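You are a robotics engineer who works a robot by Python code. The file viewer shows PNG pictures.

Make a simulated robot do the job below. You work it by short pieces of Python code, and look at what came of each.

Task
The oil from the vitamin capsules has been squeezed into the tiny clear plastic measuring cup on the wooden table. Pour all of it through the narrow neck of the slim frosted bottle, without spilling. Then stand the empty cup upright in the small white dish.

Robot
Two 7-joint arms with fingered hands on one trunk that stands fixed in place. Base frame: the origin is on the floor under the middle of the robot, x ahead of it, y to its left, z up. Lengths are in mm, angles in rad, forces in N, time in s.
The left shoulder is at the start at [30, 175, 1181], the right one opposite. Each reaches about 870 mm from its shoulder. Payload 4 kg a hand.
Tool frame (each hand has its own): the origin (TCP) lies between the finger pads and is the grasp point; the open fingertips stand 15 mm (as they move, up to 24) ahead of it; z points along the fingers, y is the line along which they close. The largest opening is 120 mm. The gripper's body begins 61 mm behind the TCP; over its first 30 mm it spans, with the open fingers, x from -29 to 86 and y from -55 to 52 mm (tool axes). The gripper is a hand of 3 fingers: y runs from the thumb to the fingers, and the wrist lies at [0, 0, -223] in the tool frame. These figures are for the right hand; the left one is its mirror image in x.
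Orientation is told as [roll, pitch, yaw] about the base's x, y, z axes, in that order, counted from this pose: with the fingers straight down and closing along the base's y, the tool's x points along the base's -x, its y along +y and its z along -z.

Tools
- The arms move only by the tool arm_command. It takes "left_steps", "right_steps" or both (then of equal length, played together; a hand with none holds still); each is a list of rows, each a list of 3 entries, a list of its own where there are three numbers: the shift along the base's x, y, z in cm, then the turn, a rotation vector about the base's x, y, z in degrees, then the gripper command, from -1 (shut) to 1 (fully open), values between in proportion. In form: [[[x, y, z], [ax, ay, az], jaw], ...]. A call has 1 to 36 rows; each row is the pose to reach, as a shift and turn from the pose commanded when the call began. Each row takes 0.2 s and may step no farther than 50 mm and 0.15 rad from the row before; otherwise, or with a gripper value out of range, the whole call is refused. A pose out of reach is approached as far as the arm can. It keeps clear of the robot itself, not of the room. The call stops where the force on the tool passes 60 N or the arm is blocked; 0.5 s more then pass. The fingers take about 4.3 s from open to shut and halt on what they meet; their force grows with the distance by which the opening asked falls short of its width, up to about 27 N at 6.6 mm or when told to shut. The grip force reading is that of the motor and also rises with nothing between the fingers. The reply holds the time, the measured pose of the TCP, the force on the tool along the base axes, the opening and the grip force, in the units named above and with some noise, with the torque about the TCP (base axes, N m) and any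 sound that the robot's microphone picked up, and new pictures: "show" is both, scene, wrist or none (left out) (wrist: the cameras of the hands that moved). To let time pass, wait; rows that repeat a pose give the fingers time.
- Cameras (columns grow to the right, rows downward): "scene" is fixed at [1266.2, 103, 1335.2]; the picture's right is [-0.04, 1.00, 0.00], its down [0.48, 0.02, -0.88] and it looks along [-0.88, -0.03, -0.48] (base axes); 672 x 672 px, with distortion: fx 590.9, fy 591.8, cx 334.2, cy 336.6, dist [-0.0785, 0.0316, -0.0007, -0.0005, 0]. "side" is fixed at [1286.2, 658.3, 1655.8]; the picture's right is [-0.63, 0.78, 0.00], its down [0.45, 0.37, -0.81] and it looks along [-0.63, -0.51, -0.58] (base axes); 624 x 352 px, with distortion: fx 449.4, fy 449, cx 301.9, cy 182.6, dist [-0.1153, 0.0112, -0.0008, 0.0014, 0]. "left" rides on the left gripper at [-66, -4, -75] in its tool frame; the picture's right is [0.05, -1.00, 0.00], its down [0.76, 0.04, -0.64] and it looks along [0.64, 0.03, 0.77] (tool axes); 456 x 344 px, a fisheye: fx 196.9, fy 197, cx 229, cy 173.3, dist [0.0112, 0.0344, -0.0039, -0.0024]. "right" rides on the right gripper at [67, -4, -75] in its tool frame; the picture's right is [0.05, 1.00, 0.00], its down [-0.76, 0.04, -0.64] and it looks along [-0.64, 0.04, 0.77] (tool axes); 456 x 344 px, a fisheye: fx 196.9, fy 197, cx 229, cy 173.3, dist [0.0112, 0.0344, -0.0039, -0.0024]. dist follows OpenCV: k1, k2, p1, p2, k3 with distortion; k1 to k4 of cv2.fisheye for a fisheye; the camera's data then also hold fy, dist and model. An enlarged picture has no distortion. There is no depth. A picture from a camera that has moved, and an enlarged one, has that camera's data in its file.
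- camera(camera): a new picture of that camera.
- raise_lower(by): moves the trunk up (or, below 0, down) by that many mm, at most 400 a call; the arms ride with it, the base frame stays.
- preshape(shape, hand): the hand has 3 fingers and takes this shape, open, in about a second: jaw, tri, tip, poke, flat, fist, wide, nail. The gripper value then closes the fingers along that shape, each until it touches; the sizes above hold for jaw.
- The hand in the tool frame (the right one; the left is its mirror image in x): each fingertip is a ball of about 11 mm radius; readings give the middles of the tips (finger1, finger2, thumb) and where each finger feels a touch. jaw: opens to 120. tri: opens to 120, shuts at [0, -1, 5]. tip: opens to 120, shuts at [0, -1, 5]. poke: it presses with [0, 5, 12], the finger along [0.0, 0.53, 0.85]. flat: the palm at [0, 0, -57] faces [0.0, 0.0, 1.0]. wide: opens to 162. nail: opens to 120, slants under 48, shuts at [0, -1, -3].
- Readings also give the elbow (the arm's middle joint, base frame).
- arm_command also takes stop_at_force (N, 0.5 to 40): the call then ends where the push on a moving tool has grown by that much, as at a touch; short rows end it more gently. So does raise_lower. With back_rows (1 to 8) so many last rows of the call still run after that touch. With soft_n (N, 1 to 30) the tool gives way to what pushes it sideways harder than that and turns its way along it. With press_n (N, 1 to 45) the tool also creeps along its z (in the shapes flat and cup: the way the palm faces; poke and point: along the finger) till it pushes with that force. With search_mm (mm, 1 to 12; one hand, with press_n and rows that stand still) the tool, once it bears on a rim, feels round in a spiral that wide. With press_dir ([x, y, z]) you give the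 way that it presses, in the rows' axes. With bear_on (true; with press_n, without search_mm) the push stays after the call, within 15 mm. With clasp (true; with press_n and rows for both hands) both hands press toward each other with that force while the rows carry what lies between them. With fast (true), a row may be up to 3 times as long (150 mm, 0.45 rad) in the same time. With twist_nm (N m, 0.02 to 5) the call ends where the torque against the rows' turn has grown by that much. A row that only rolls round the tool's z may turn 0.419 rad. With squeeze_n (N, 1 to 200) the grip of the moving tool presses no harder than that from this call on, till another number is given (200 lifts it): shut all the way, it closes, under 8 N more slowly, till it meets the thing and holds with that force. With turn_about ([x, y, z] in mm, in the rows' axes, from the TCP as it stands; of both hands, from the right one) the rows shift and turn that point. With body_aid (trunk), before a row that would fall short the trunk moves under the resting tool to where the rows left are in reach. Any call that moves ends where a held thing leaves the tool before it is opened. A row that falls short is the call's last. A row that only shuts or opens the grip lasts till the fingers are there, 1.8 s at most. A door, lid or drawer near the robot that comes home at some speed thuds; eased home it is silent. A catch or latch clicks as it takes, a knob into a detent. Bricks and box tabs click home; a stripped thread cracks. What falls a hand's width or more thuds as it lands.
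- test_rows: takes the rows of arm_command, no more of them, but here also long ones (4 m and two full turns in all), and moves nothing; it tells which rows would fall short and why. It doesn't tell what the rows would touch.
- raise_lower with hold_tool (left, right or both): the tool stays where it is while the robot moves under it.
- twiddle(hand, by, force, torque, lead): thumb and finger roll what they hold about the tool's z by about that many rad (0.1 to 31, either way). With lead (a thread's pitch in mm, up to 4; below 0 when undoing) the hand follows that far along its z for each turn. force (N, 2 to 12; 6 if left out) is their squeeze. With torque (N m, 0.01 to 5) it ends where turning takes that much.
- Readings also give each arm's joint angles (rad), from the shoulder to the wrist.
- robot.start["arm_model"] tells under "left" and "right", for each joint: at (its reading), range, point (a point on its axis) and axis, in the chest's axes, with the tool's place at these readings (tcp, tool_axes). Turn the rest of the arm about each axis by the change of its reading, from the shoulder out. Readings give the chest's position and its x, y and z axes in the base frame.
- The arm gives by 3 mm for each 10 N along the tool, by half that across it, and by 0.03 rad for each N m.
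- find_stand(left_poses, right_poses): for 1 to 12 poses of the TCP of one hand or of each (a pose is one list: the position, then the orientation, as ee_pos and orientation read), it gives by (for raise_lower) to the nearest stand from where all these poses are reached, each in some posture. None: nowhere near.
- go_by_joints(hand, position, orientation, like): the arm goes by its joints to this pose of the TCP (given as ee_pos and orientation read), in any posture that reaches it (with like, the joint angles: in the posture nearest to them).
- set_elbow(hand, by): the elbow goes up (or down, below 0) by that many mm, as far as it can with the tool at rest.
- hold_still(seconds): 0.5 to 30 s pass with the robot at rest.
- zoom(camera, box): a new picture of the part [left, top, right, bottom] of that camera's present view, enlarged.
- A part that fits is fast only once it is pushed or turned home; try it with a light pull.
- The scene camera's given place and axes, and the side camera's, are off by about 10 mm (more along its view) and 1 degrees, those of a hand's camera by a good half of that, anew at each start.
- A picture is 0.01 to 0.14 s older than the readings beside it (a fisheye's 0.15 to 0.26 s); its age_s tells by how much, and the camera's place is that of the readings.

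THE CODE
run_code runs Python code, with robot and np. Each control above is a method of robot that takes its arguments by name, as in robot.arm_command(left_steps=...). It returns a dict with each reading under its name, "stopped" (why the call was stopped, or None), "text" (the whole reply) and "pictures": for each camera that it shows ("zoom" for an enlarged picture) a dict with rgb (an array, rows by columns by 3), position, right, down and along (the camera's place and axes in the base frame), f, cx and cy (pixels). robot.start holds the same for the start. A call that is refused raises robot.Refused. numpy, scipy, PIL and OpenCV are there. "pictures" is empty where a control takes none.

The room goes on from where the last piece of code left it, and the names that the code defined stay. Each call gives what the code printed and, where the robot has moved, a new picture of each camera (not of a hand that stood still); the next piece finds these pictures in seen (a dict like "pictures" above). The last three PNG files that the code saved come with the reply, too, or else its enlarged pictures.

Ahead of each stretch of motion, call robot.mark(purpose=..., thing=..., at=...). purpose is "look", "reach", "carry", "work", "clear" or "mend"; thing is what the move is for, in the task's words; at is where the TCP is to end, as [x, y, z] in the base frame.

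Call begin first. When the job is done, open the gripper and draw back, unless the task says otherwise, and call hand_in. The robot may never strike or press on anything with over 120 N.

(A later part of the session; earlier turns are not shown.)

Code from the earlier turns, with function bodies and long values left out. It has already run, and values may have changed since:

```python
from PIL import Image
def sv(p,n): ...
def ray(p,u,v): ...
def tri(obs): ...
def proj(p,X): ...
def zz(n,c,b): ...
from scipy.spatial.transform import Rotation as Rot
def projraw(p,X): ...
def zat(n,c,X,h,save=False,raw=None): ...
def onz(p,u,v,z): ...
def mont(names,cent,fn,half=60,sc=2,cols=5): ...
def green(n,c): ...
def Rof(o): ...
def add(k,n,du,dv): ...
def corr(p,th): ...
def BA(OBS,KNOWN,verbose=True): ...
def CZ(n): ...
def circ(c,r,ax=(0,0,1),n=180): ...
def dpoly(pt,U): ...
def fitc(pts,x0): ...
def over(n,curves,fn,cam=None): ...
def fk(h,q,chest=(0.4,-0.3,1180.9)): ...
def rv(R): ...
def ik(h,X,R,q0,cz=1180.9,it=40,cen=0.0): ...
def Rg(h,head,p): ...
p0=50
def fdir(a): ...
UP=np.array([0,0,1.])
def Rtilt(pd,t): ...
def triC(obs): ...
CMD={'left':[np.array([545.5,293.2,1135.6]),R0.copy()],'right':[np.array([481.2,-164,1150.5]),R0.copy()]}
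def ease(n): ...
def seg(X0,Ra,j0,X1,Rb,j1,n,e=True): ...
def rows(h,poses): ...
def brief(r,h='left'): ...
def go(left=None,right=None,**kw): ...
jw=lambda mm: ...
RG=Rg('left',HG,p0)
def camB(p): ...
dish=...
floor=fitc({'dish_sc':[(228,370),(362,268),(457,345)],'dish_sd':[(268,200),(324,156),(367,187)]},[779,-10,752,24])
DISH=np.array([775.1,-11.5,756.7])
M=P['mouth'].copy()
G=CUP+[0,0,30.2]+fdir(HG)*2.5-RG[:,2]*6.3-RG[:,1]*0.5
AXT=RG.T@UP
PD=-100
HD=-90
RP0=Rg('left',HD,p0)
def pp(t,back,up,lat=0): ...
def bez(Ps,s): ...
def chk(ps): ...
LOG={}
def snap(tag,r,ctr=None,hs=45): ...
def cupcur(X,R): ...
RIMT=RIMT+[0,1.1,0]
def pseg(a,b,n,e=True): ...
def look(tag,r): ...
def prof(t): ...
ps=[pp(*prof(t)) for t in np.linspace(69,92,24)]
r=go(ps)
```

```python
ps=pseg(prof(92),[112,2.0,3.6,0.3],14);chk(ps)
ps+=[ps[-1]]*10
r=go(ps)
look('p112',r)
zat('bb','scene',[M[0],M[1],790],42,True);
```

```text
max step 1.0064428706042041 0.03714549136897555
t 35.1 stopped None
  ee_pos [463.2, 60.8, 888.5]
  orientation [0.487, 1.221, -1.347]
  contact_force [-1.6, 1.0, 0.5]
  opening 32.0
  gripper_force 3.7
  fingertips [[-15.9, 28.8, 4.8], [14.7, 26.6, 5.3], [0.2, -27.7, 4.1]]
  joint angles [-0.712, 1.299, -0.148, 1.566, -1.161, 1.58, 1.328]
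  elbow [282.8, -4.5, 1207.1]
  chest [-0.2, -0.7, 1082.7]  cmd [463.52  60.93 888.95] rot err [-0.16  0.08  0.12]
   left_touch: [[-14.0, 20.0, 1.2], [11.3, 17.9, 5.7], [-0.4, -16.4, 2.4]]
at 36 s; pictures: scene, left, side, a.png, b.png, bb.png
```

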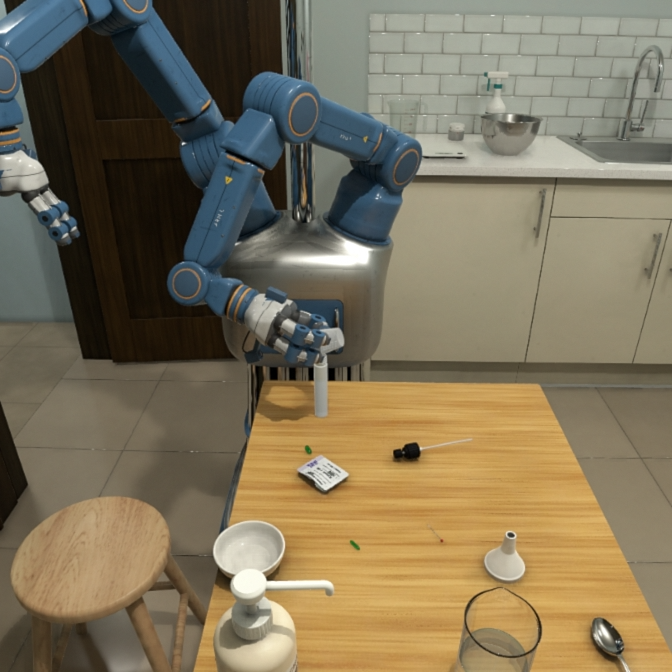

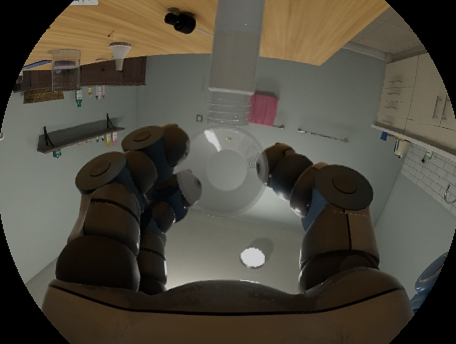

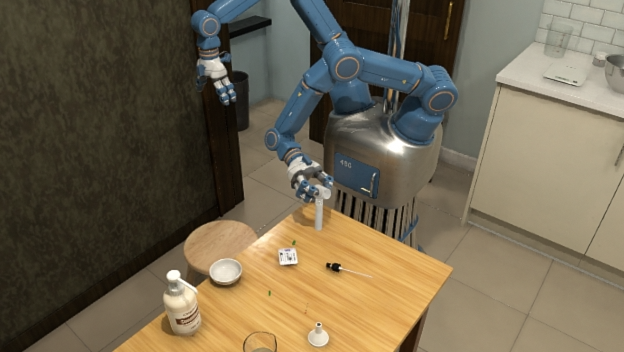

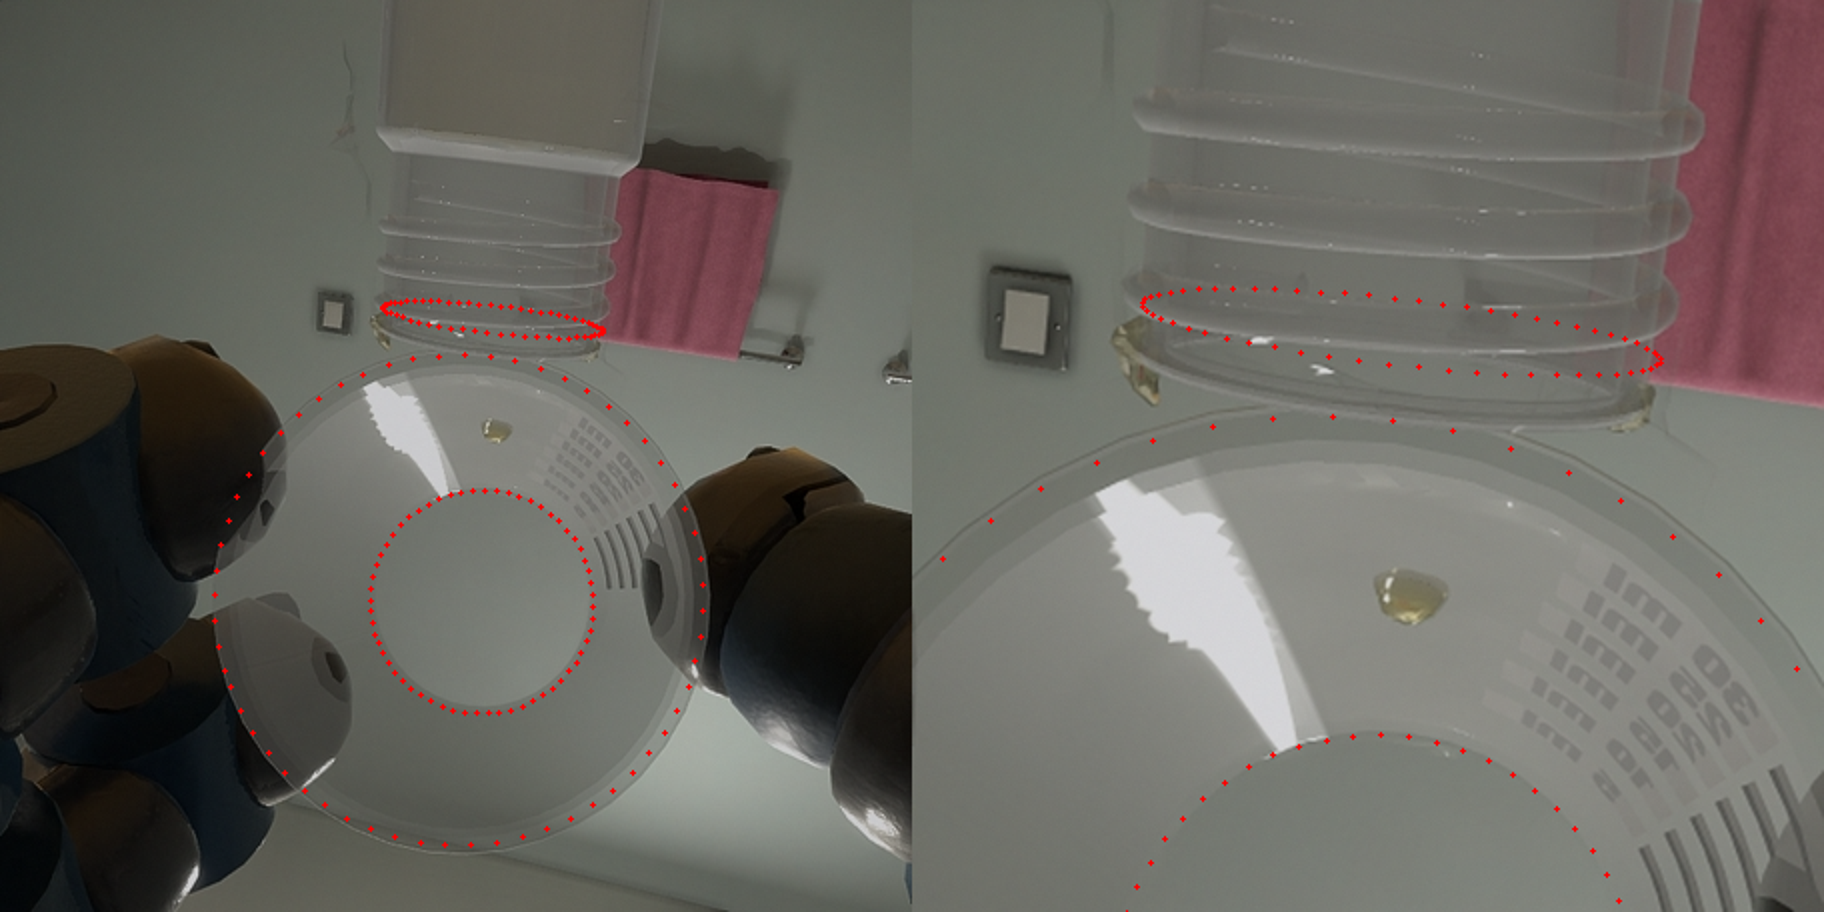

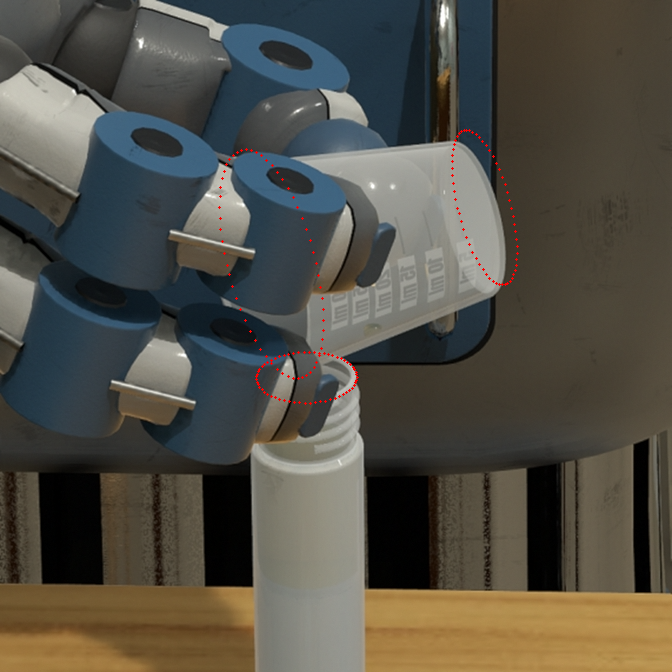

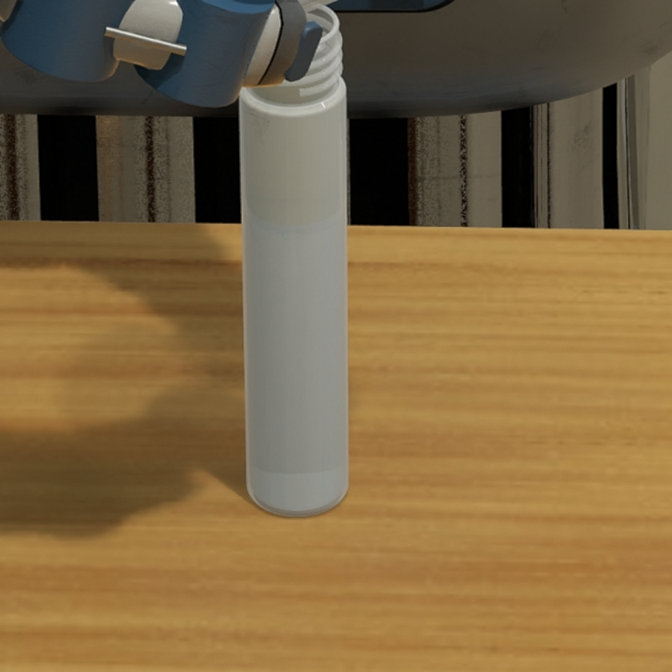

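```python
for a,b in [((480,345),(312,198)),((565,243),(360,173)),((100,95),(266,14))]:
    x,e=triC([('g_sc',*a),('g_sd',*b)]);print(RG.T@(x-G),e)
x,e=triC([('g_sc',157,222),('g_sd',276,78)]);print('thumb ball',RG.T@(x-G),e)
```

```text
[-25.56  37.7   -1.24] [0.13, 0.13]
[-25.69  48.06 -24.38] [0.03, 0.03]
[-13.17 -47.56 -24.49] [0.4, 0.4]
thumb ball [  0.71 -33.15  -4.05] [0.6, 0.6]
at 36 s; pictures: none, as the robot has not moved
```

```python
BASET=RIMT-42.5*AXT
def fpts(op):
    out=[]
    for ch,s in [([(-15.5,28.3,5),(-15,37.7,-1.3),(-15,48,-24.4)],1),([(15,26,5),(15,35.7,-1.3),(15,46.5,-24.4)],1),([(0,-27.7,3.3),(0,-35,-3.5),(0,-47.5,-24.5)],-1)]:
        ch=np.array(ch,float)+[0,s*op,0]
        out.append(np.vstack([np.linspace(ch[0],ch[1],5),np.linspace(ch[1],ch[2],7)]))
    return out
profd=np.array([(23,0),(28,2),(33,6.5),(37,12.5),(39.5,19),(40.2,22),(41.3,22.9),(42.6,21.8)])
profd=np.vstack([np.linspace(a,b,8) for a,b in zip(profd[:-1],profd[1:])])
HP=-14
def place(off,od,tl,td,dz=0):
    R=Rtilt(HP+td,tl)@Rg('left',HP,p0)
    return DISH+fdir(HP+od)*off+UP*(14.5*np.sin(np.radians(tl))+dz)-R@BASET,R
def clear(X,R,op):
    o=[]
    for F in fpts(op):
        W=X+F@R.T-DISH;q=np.c_[np.hypot(W[:,0],W[:,1]),W[:,2]]
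        o.append(np.linalg.norm(q[:,None]-profd,axis=2).min()-11)
    return np.array(o)
for tl in [0,3,5,7,9]:
    best=max(((clear(*place(off,od,tl,td),2).min(),off,od,td) for off in [0,2,3,4,5,6] for od in range(-120,31,15) for td in range(-90,31,15)))
    X,R=place(best[1],best[2],tl,best[3]);q,e,_=ik('left',X,R,[-.21,1.5,-.18,.56,-.27,.38,1.7],1082)
    print(tl,best,clear(X,R,0),clear(X,R,2),clear(X+UP*2,R,2),q,round(e,1))
```

```text
0 (np.float64(-2.546696347769654), 6, -60, 30) [11.8  -1.34  0.3 ] [10.83 -2.55 -0.73] [12.5  -1.44  1.09] [-0.22  1.6  -0.18  0.5  -0.27  0.43  1.7 ] 0.0
3 (np.float64(-0.8861510639556407), 6, -60, -15) [11.57  0.7   0.19] [10.72 -0.89 -0.75] [12.43  0.39  1.11] [-0.2   1.69 -0.14  0.28 -0.28  0.6   1.66] 3.6
5 (np.float64(-0.47270124999086427), 5, -60, -15) [11.18  0.98  0.57] [10.41 -0.47 -0.44] [12.16  0.97  1.4 ] [-0.18  1.8   0.    0.03 -0.39  0.77  1.6 ] 14.2
7 (np.float64(0.234201797603669), 6, -75, 0) [10.59  1.76  1.05] [9.77 0.23 0.26] [11.5   1.61  2.17] [-0.18  1.79  0.01  0.03 -0.36  0.81  1.59] 21.1
9 (np.float64(0.5970296017514993), 6, -60, 0) [9.16 2.31 1.37] [8.5  0.82 0.6 ] [10.31  2.26  2.5 ] [-0.18  1.78 -0.01  0.03 -0.34  0.85  1.58] 30.3
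at 36 s; pictures: none, as the robot has not moved
```

```python
XP,RPL=place(5.5,-60,2,-50)
XA=XP+UP*22
Xs=CMD['left'][0]
n=34;ps=[]
sm=lambda s:(lambda s:s*s*(3-2*s))(np.clip(s,0,1))
for i in range(1,n+1):
    s=i/n
    t=112*(1-sm((s-.03)/.75));y=sm((s-.35)/.62)
    Rz=Rot.from_euler('z',(HP-HD)*y,degrees=True).as_matrix()
    R=Rtilt(HP-50,2*y)@Rz@Rtilt(PD,t)@RP0
    u=sm((s-.22)/.70)
    X=Xs+(XA-Xs)*u+np.array([0,30,0])*np.sin(np.pi*u)
    X[2]=Xs[2]+40*sm(s/.3)+(XA[2]-Xs[2]-40)*sm((s-.5)/.5)
    ps.append((X,R,-1))
chk(ps)
def dbot(X,R):
    W=np.vstack([X+np.vstack(fpts(0))@R.T]);C=np.vstack(cupcur(X,R))
    f=lambda W:np.hypot(np.maximum(np.hypot(W[:,0]-M[0],W[:,1]-M[1])-10.5,0),np.maximum(W[:,2]-M[2],0)).min()
    return round(f(W)-11),round(f(C))
print([dbot(*p[:2]) for p in ps[:20]])
tr=robot.test_rows(left_steps=rows('left',ps+[(XP,RPL,-1)]))['text'];print(tr)
if tr.startswith('every row is in reach'):
    robot.mark(purpose='carry',thing='empty measuring cup, into the small white dish',at=[float(v) for v in XP])
    r=go(ps)
    X,R=CMD['left'];dc=[circ(dish[:3],dish[3]),circ(floor[:3],floor[3])]
    zat('d_sc','scene',DISH+UP*25,60);zat('d_sd','side',DISH+UP*25,50);zz('d_l','left',[135,80,320,265])
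    for n_ in ['d_sc','d_sd']:over(n_,cupcur(X,R)+dc,n_+'.png')
    Image.fromarray(over('d_l',cupcur(X,R)+dc,None)).resize((912,912),Image.BICUBIC).save('d_l.png')
```

```text
max step 21.807526299102527 0.12680963390739156
[(14, 5), (16, 8), (20, 12), (24, 17), (30, 23), (35, 29), (40, 35), (45, 40), (50, 44), (50, 47), (50, 49), (50, 51), (50, 54), (53, 60), (59, 69), (70, 80), (82, 94), (96, 109), (111, 126), (125, 143)]
every row is in reach
left fingertips at the last pose, as now bent (base frame): [[797.0, 4.0, 799.0], [773.0, 10.0, 779.0], [770.0, -46.0, 789.0]]
t 42.8 stopped None
  ee_pos [776.3, -19.3, 813.0]
  orientation [0.036, -0.673, -0.267]
  contact_force [0.9, 0.3, 0.3]
  opening 32.3
  gripper_force 3.6
  fingertips [[-15.9, 28.8, 4.8], [14.3, 26.7, 3.6], [0.2, -27.7, 4.1]]
  joint angles [-0.241, 1.566, -0.176, 0.492, -0.311, 0.503, 1.721]
  elbow [355.3, 89.3, 1071.4]
  chest [0.4, 0.8, 1080.7]  cmd [775.25 -19.08 813.78] rot err [0.11 0.11 0.01]
   left_touch: [[-14.3, 20.1, 1.2], [10.7, 18.4, 5.5], [-1.4, -17.0, 2.2]]
at 43 s; pictures: scene, left, side, d_sc.png, d_sd.png, d_l.png
```

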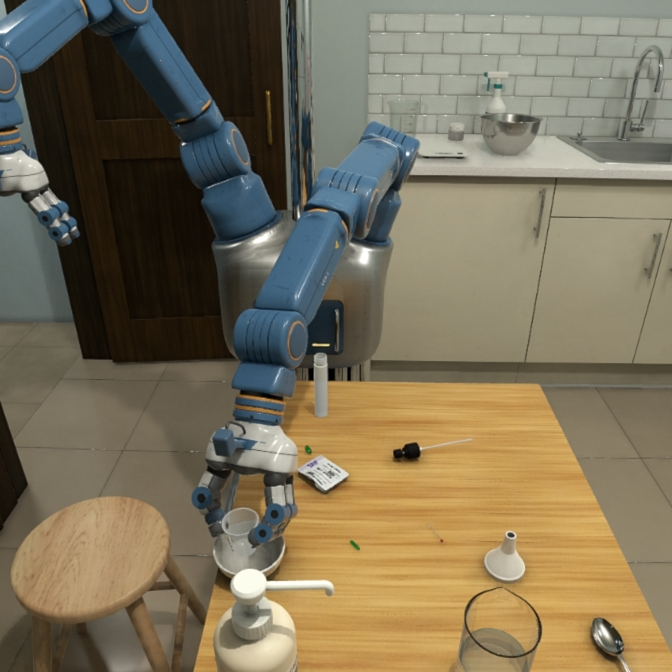

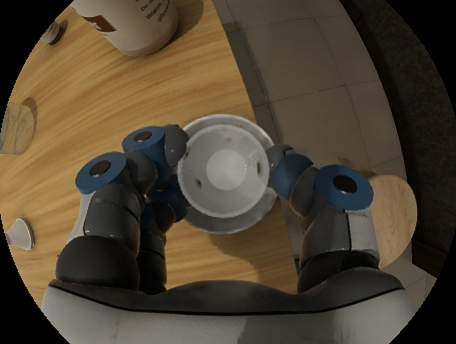

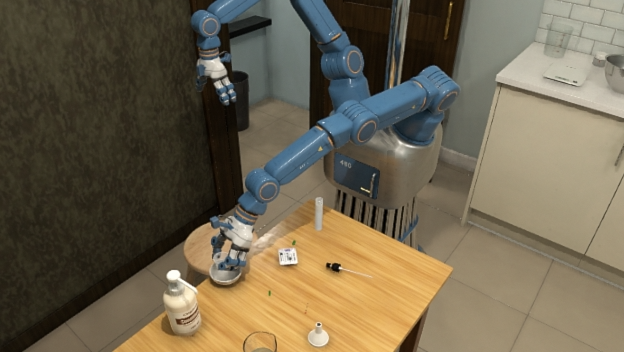

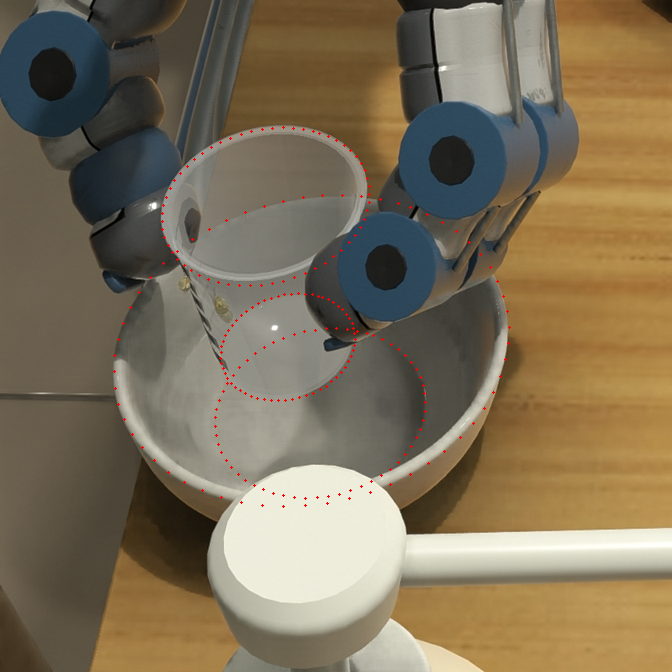

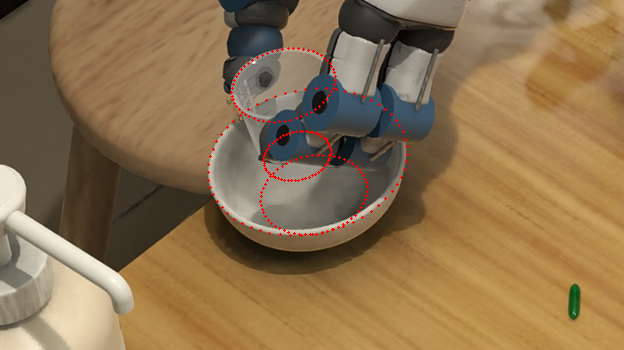

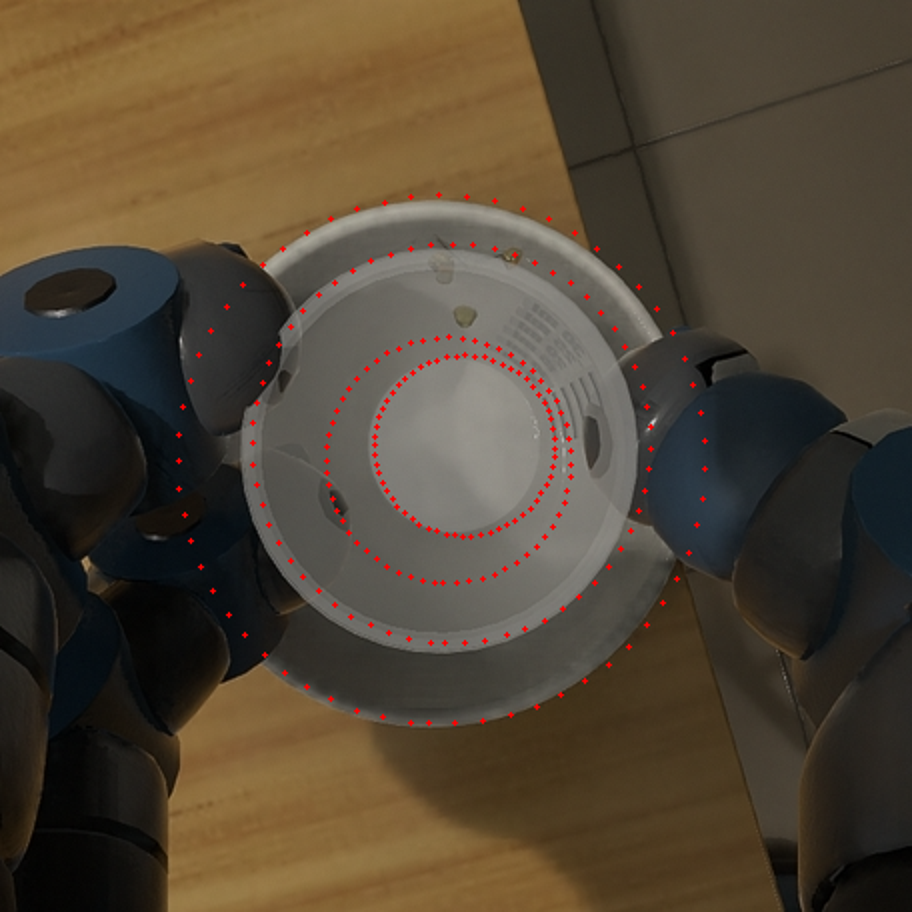

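```python
r=go(seg(*CMD['left'],-1,XP+UP*0.8,RPL,-1,8),stop_at_force=2.5)
X,R=CMD['left']
zat('d_sc','scene',DISH+UP*25,60,True);zat('d_sd','side',DISH+UP*25,40,True);zz('d_l','left',[135,80,320,265])
```

```text
t 44.9 stopped stopped in row 8 (left hand): the force on the tool changed by as much as was asked; the commanded pose now lies on the row's line, as far along as the tool got
  ee_pos [776.1, -19.5, 795.8]
  orientation [0.035, -0.675, -0.263]
  contact_force [0.5, 0.0, 0.0]
  opening 32.3
  gripper_force 4.0
  fingertips [[-15.9, 28.8, 4.8], [14.3, 26.7, 3.6], [0.2, -27.7, 4.1]]
  joint angles [-0.223, 1.634, -0.169, 0.403, -0.305, 0.522, 1.705]
  elbow [353.7, 92.5, 1051.1]
  chest [0.2, 0.9, 1080.7]  cmd [776.1 -19.5 795.8] rot err [0. 0. 0.]
   left_touch: [[-14.1, 20.2, 1.1], [10.9, 18.2, 5.8], [0.7, -19.2, 2.7]]
at 45 s; pictures: scene, left, side, d_sc.png, d_sd.png, d_l.png
```

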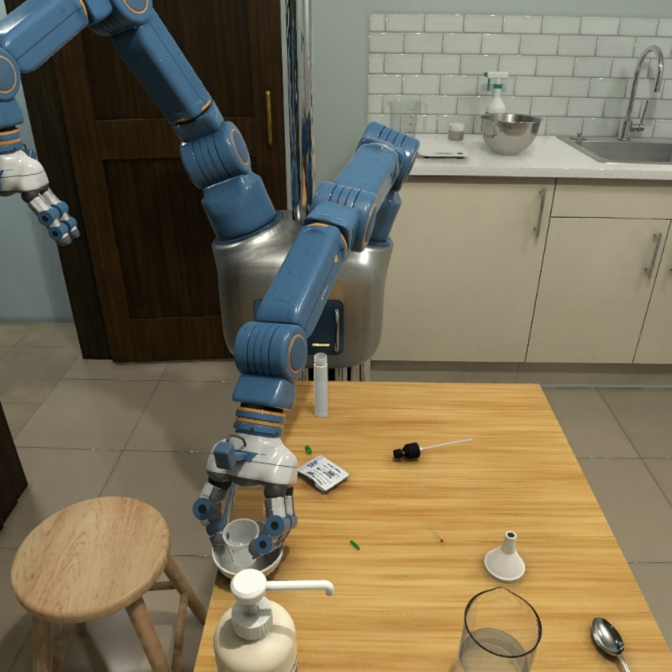

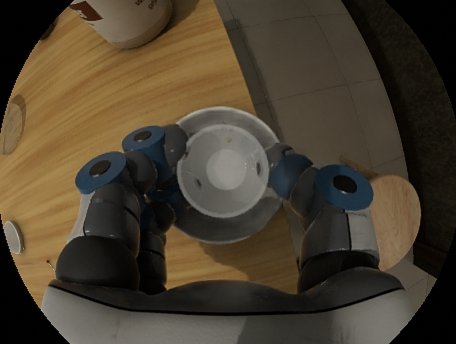

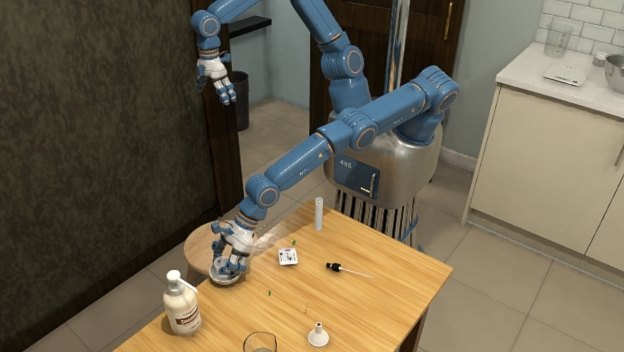

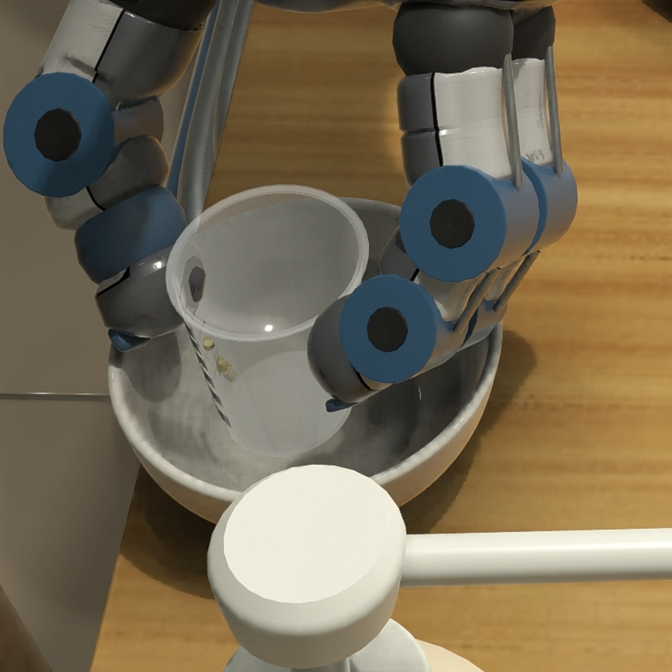

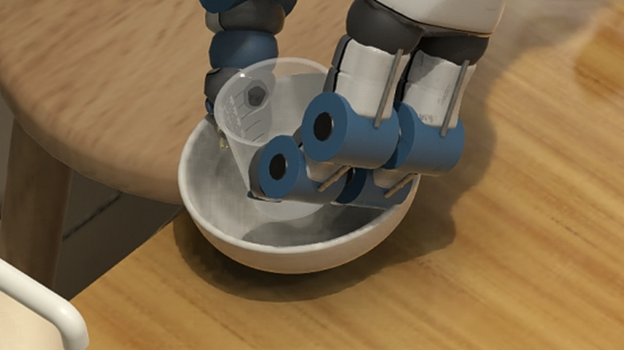

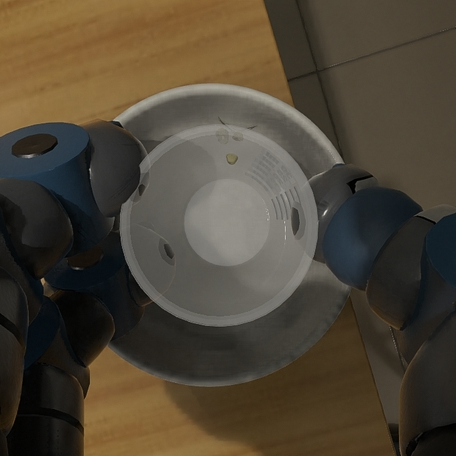

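```python
d2=fitc({'d_sc':[(107,372),(380,200),(489,398),(420,478),(160,468)],'d_sd':[(178,180),(276,252),(390,216)],'d_l':[(200,84),(205,387),(300,113),(130,355),(320,333)]},dish)
c2=fitc({'d_sc':[(167,270),(282,185),(369,252),(252,340)],'d_sd':[(213,105),(282,58),(258,147)],'d_l':[(120,226),(318,226),(222,125),(218,328)]},[777,-17,803,21.7])
print('cup base over floor',c2[2]-42.5-(d2[2]-21.9),'offset',c2[:2]-d2[:2],'model rim',X+R@RIMT)
for a,b in [((387,328),(277,166)),((452,223),(323,126))]:
    x,e=triC([('d_sc',*a),('d_sd',*b)]);print(R.T@(x-X),e)
D0=DISH.copy();DISH=np.r_[d2[:2],D0[2]]
print(clear(X,R,0),clear(X,R,2))
```

```text
[776.7  -11.86 778.9   42.53] 6.142611006574324
[778.38 -18.22 806.35  21.44] 2.729691835682816
cup base over floor 6.854938190238158 offset [ 1.68 -6.36] model rim [778.12 -18.54 803.7 ]
[-26.91  36.5   -1.93] [0.13, 0.13]
[-27.35  46.88 -24.69] [0.1, 0.1]
[16.23  2.72  3.18] [15.44  1.52  2.42]
at 45 s; pictures: none, as the robot has not moved
```

```python
zat('e_sc','scene',DISH+UP*25,48);zat('e_sd','side',DISH+UP*25,36)
for n_,k in [('e_sc',2),('e_sd',2),('d_l',2)]:
    im=over(n_,cupcur(X,R)+dc,None);Image.fromarray(im).resize((im.shape[1]*k,im.shape[0]*k),Image.BICUBIC).save(n_+'.png')
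```

```text
at 45 s; pictures: e_sc.png, e_sd.png, d_l.png
```

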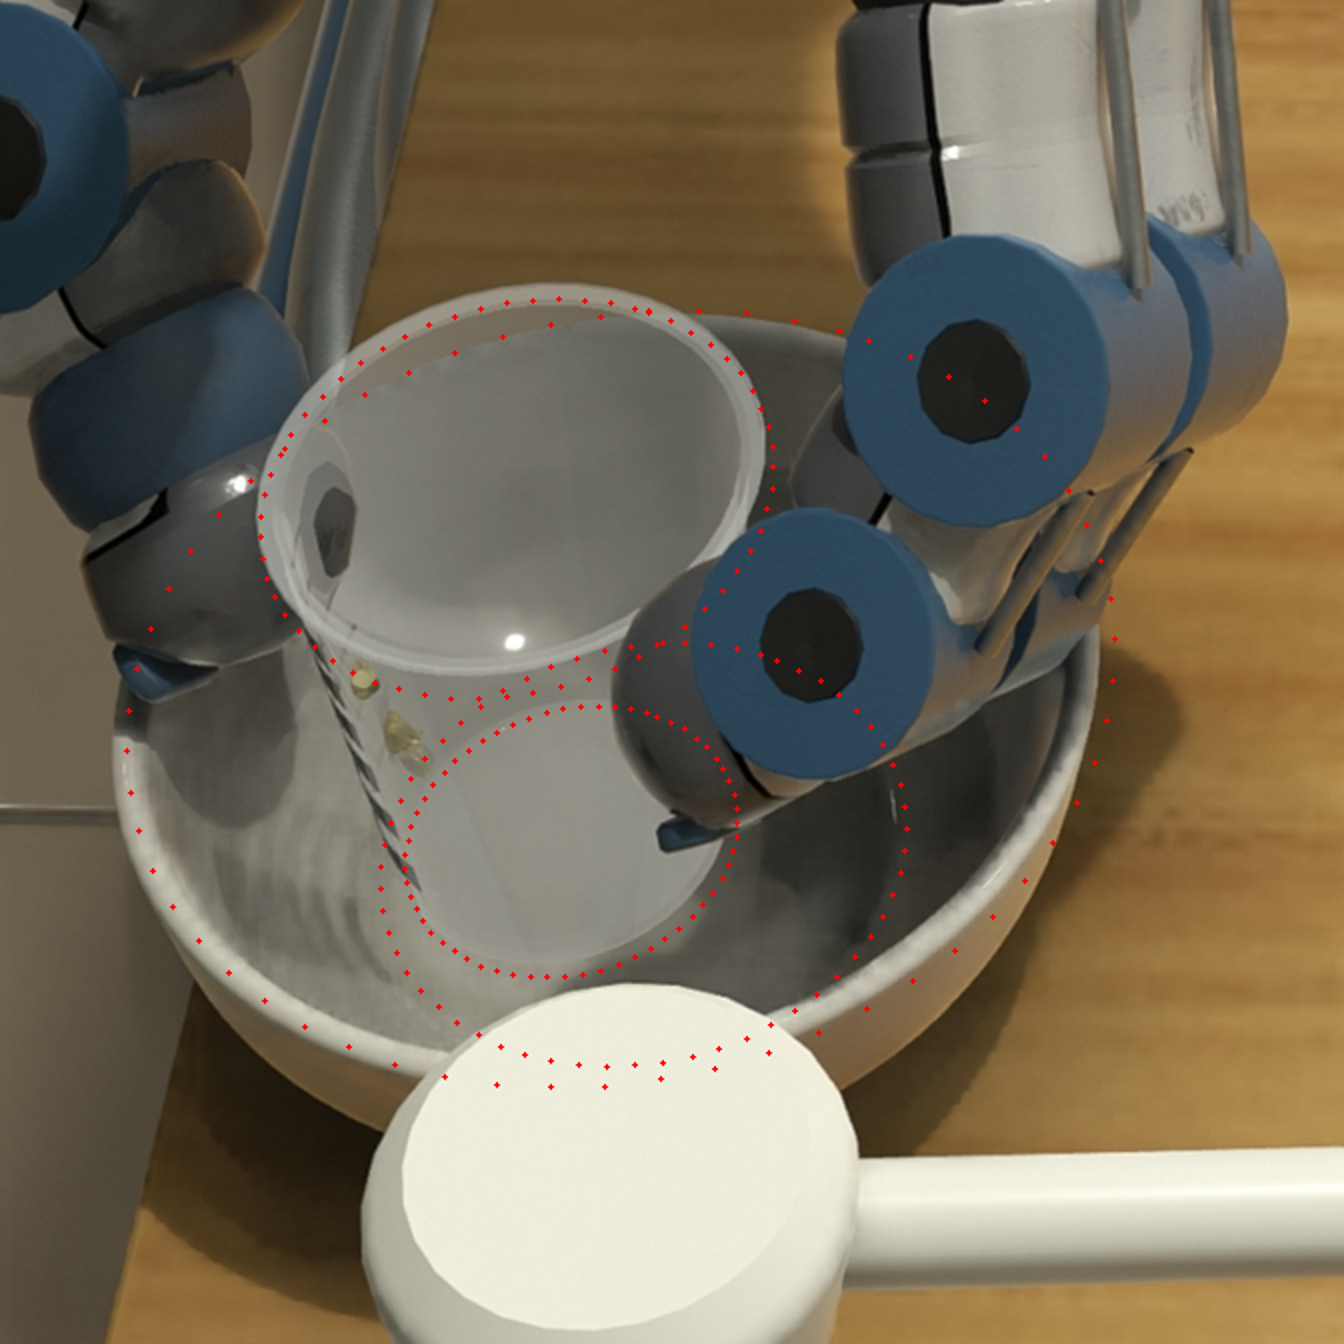

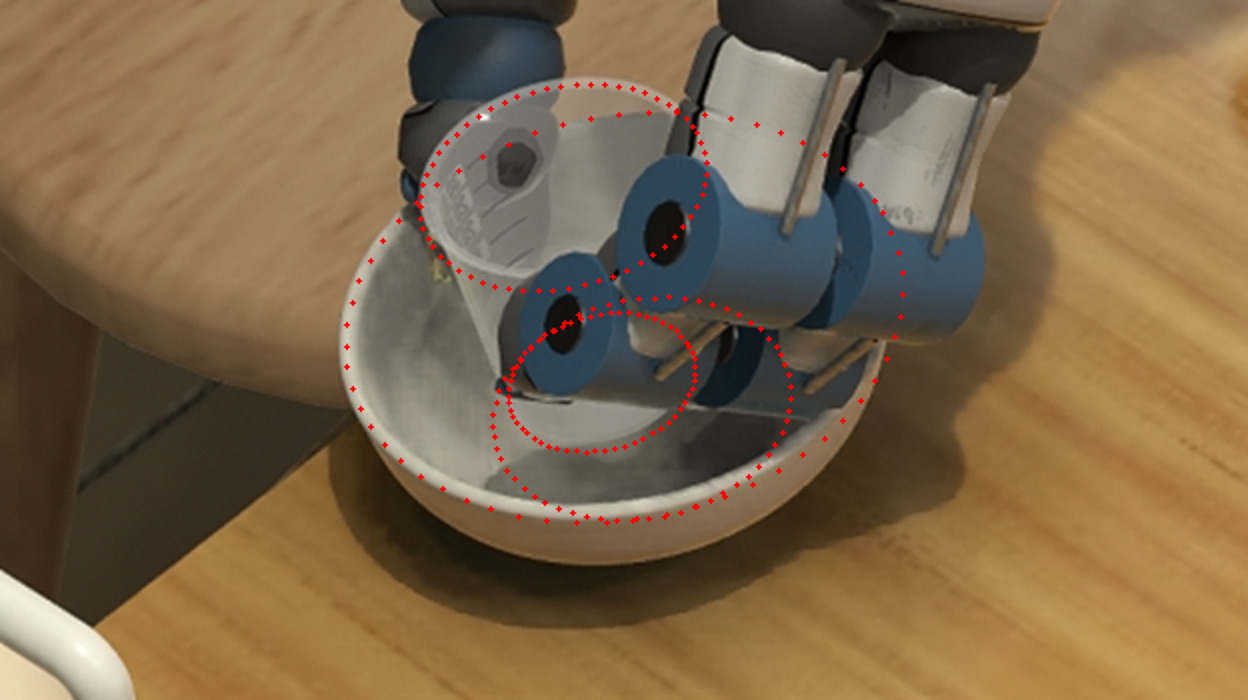

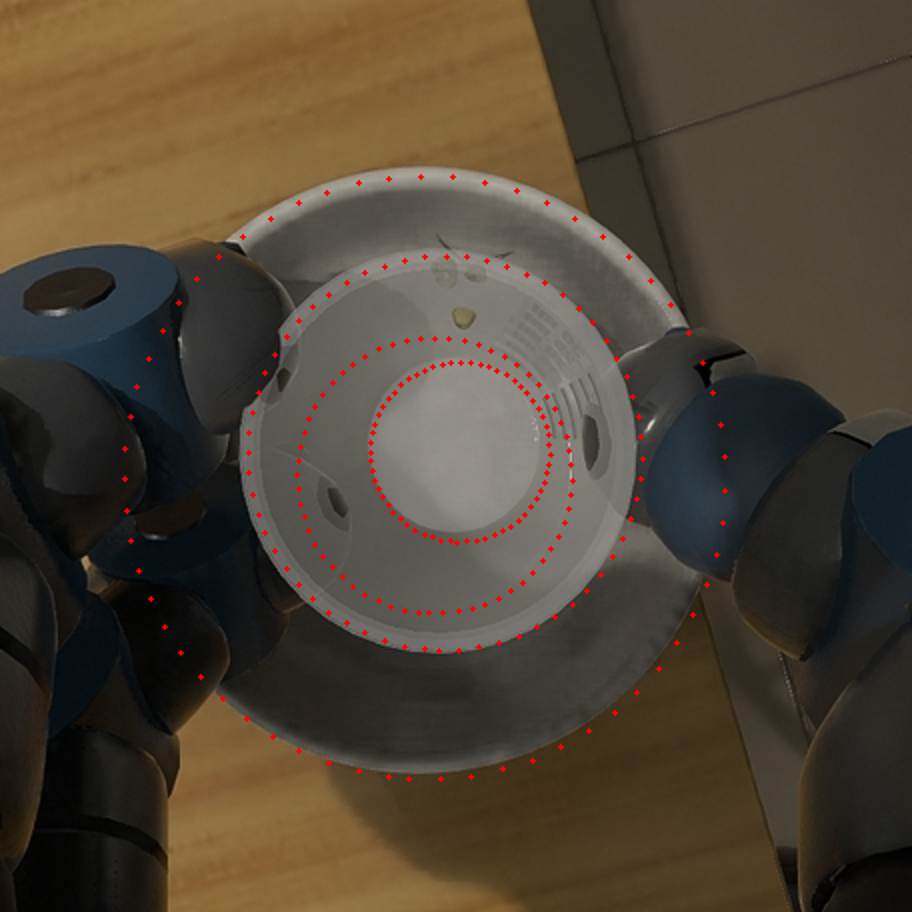

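```python
X,R=CMD['left']
XE=X+UP*120-fdir(HP)*70
robot.mark(purpose='clear',thing='empty measuring cup in the small white dish',at=[float(v) for v in XE])
r=go([(X+UP*1.0,R,jw(33)),(X+UP*1.5,R,jw(36)),(X+UP*1.5,R,jw(39))])
zat('e_sc','scene',DISH+UP*25,48);zat('e_sd','side',DISH+UP*25,36);zz('d_l','left',[135,80,320,265])
for n_,k in [('e_sc',1),('e_sd',1),('d_l',1)]:over(n_,dc,n_+'.png')
```

```text
t 46.4 stopped None
  ee_pos [774.8, -19.6, 797.8]
  orientation [0.038, -0.673, -0.266]
  contact_force [0.5, 0.3, 0.4]
  opening 41.0
  gripper_force 0.0
  fingertips [[-16.7, 30.6, 5.6], [15.3, 28.4, 3.8], [-0.7, -30.0, 1.2]]
  joint angles [-0.23, 1.611, -0.176, 0.445, -0.307, 0.503, 1.716]
  elbow [356.7, 91.7, 1062.3]
  chest [0.4, 0.9, 1080.7]  cmd [776.1 -19.5 797.3] rot err [ 0.16  0.08 -0.06]
   left_touch: [-, -, [6.8, -30.6, 15.1]]
at 46 s; pictures: scene, left, side, e_sc.png, e_sd.png, d_l.png
```

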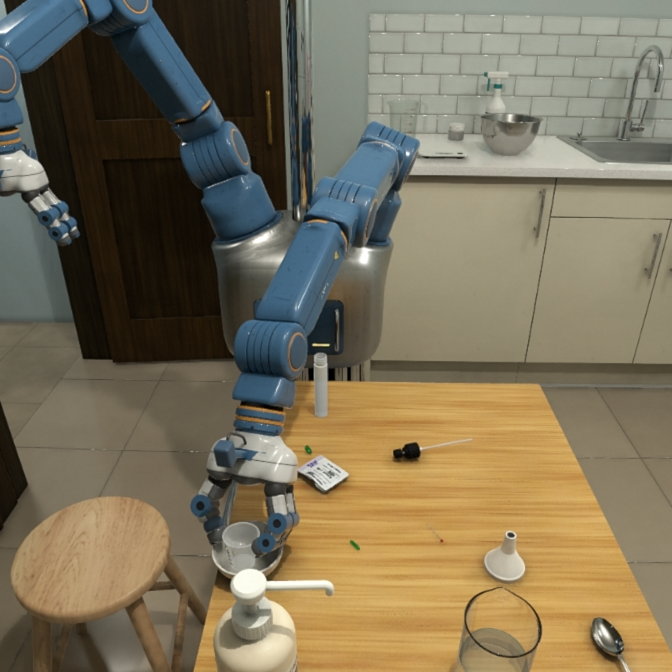

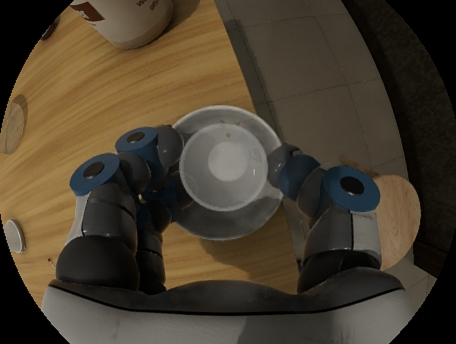

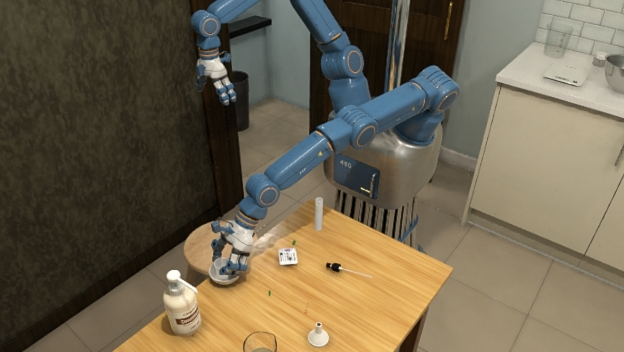

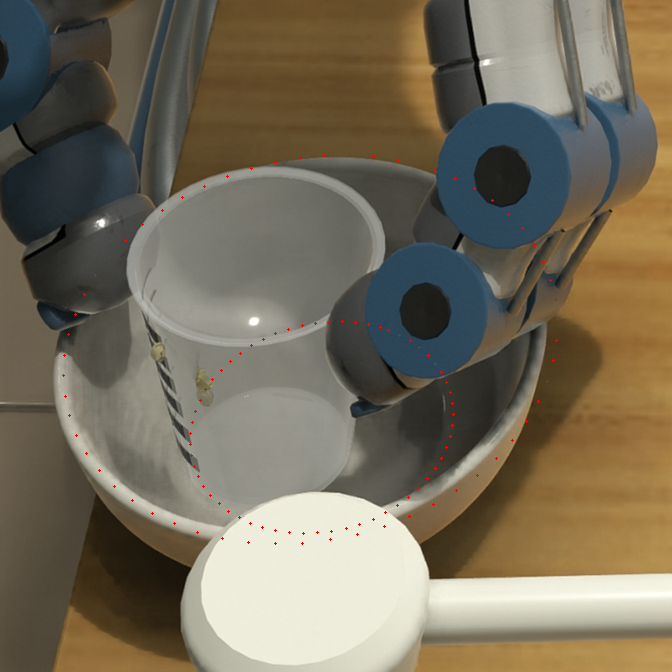

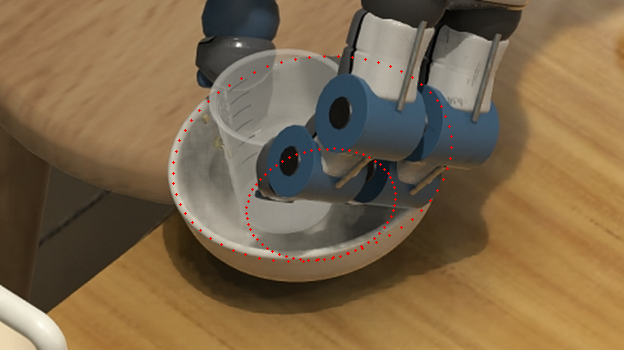

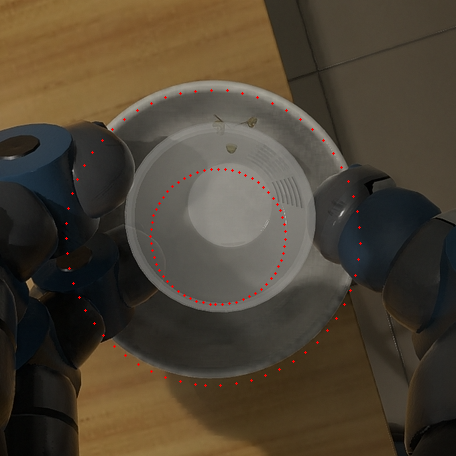

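```python
X,R=CMD['left']
ps=[(X+UP*a,R,jw(b)) for a,b in [(2.5,39),(4,39),(4.5,44),(5.5,49),(7,54),(11,59),(18,64),(28,69)]]
Xb=ps[-1][0]
for i,s in enumerate([.12,.28,.46,.64,.8,.92,1]):
    ps.append((bez([Xb,Xb+UP*55,XE],s),R,jw(74+5*i)))
chk(ps)
r=go(ps)
zat('f_sc','scene',DISH+UP*25,48,True);zat('f_sd','side',DISH+UP*25,36,True);zz('f_bot','scene',[280,340,364,424])
```

```text
max step 21.122294406621698 0.0
t 50.1 stopped None
  ee_pos [709.7, -2.6, 916.5]
  orientation [0.038, -0.673, -0.266]
  contact_force [-0.8, -0.3, 0.2]
  opening 105.9
  gripper_force 0.0
  fingertips [[-14.2, 61.6, 5.8], [15.2, 62.5, 5.0], [0.0, -63.5, 4.4]]
  joint angles [-0.435, 1.073, -0.318, 1.246, -0.314, 0.274, 1.838]
  elbow [314.7, 104.1, 1242.7]
  chest [0.5, 0.8, 1080.7]  cmd [708.18  -2.57 915.8 ] rot err [ 0.16  0.08 -0.06]
at 50 s; pictures: scene, left, side, f_sc.png, f_sd.png, f_bot.png
```

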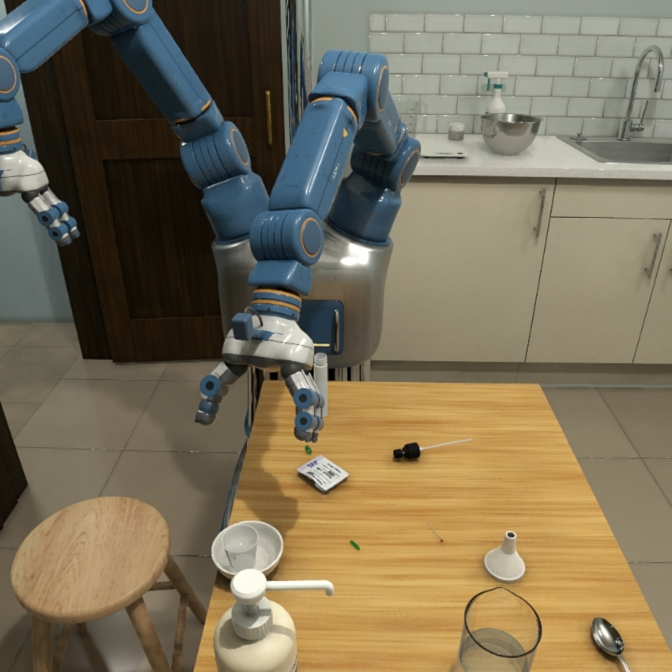

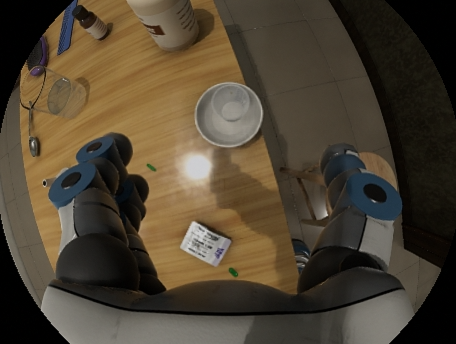

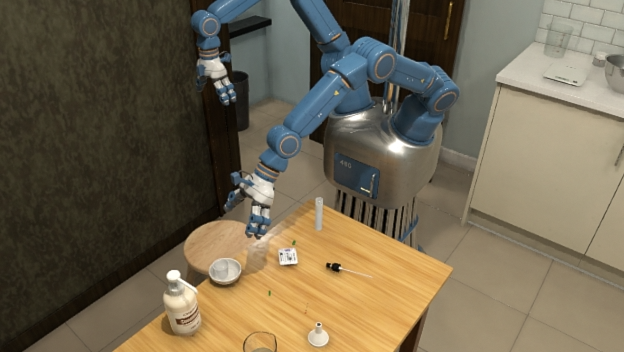

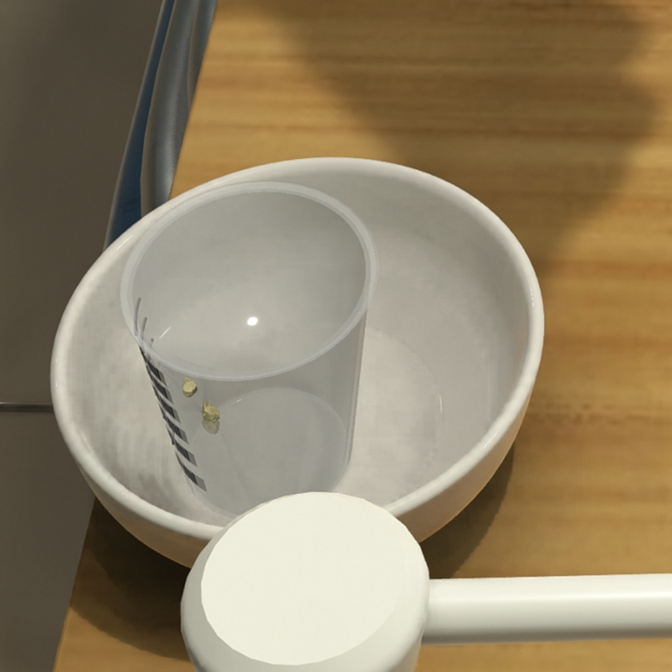

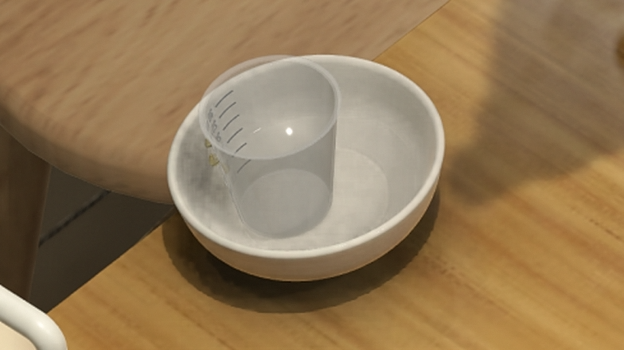

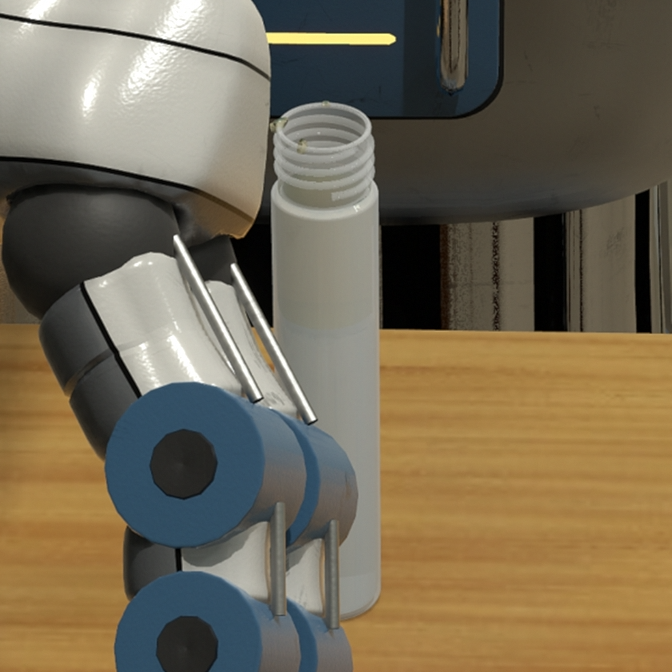

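```python
c3=fitc({'f_sc':[(120,296),(268,182),(377,265),(228,380)],'f_sd':[(198,114),(282,55),(341,100),(257,159)]},[780,-19,799,21.7])
d3=fitc({'f_sc':[(50,368),(330,157),(544,312)],'f_sd':[(167,175),(324,54),(445,144),(288,259)]},dish)
cc=[circ(c3[:3],21.75),circ(c3[:3]-UP*42.5,14.5)]
Image.fromarray(np.hstack([over('f_sc',cc,None)[170:520],over('f_sd',cc,None)])).save('a.png')
zz('f_bsd','side',[290,190,350,245])
pr=robot.camera(camera='right')['pictures']['right'];zat('f_br','right',[M[0],M[1],780],35,True,raw=pr);
```

```text
[782.37 -19.66 800.68  21.62] 0.4321647728289633
[775.69 -13.8  778.22  42.66] 0.32233839248572066
at 50 s; pictures: a.png, f_bsd.png, f_br.png
```

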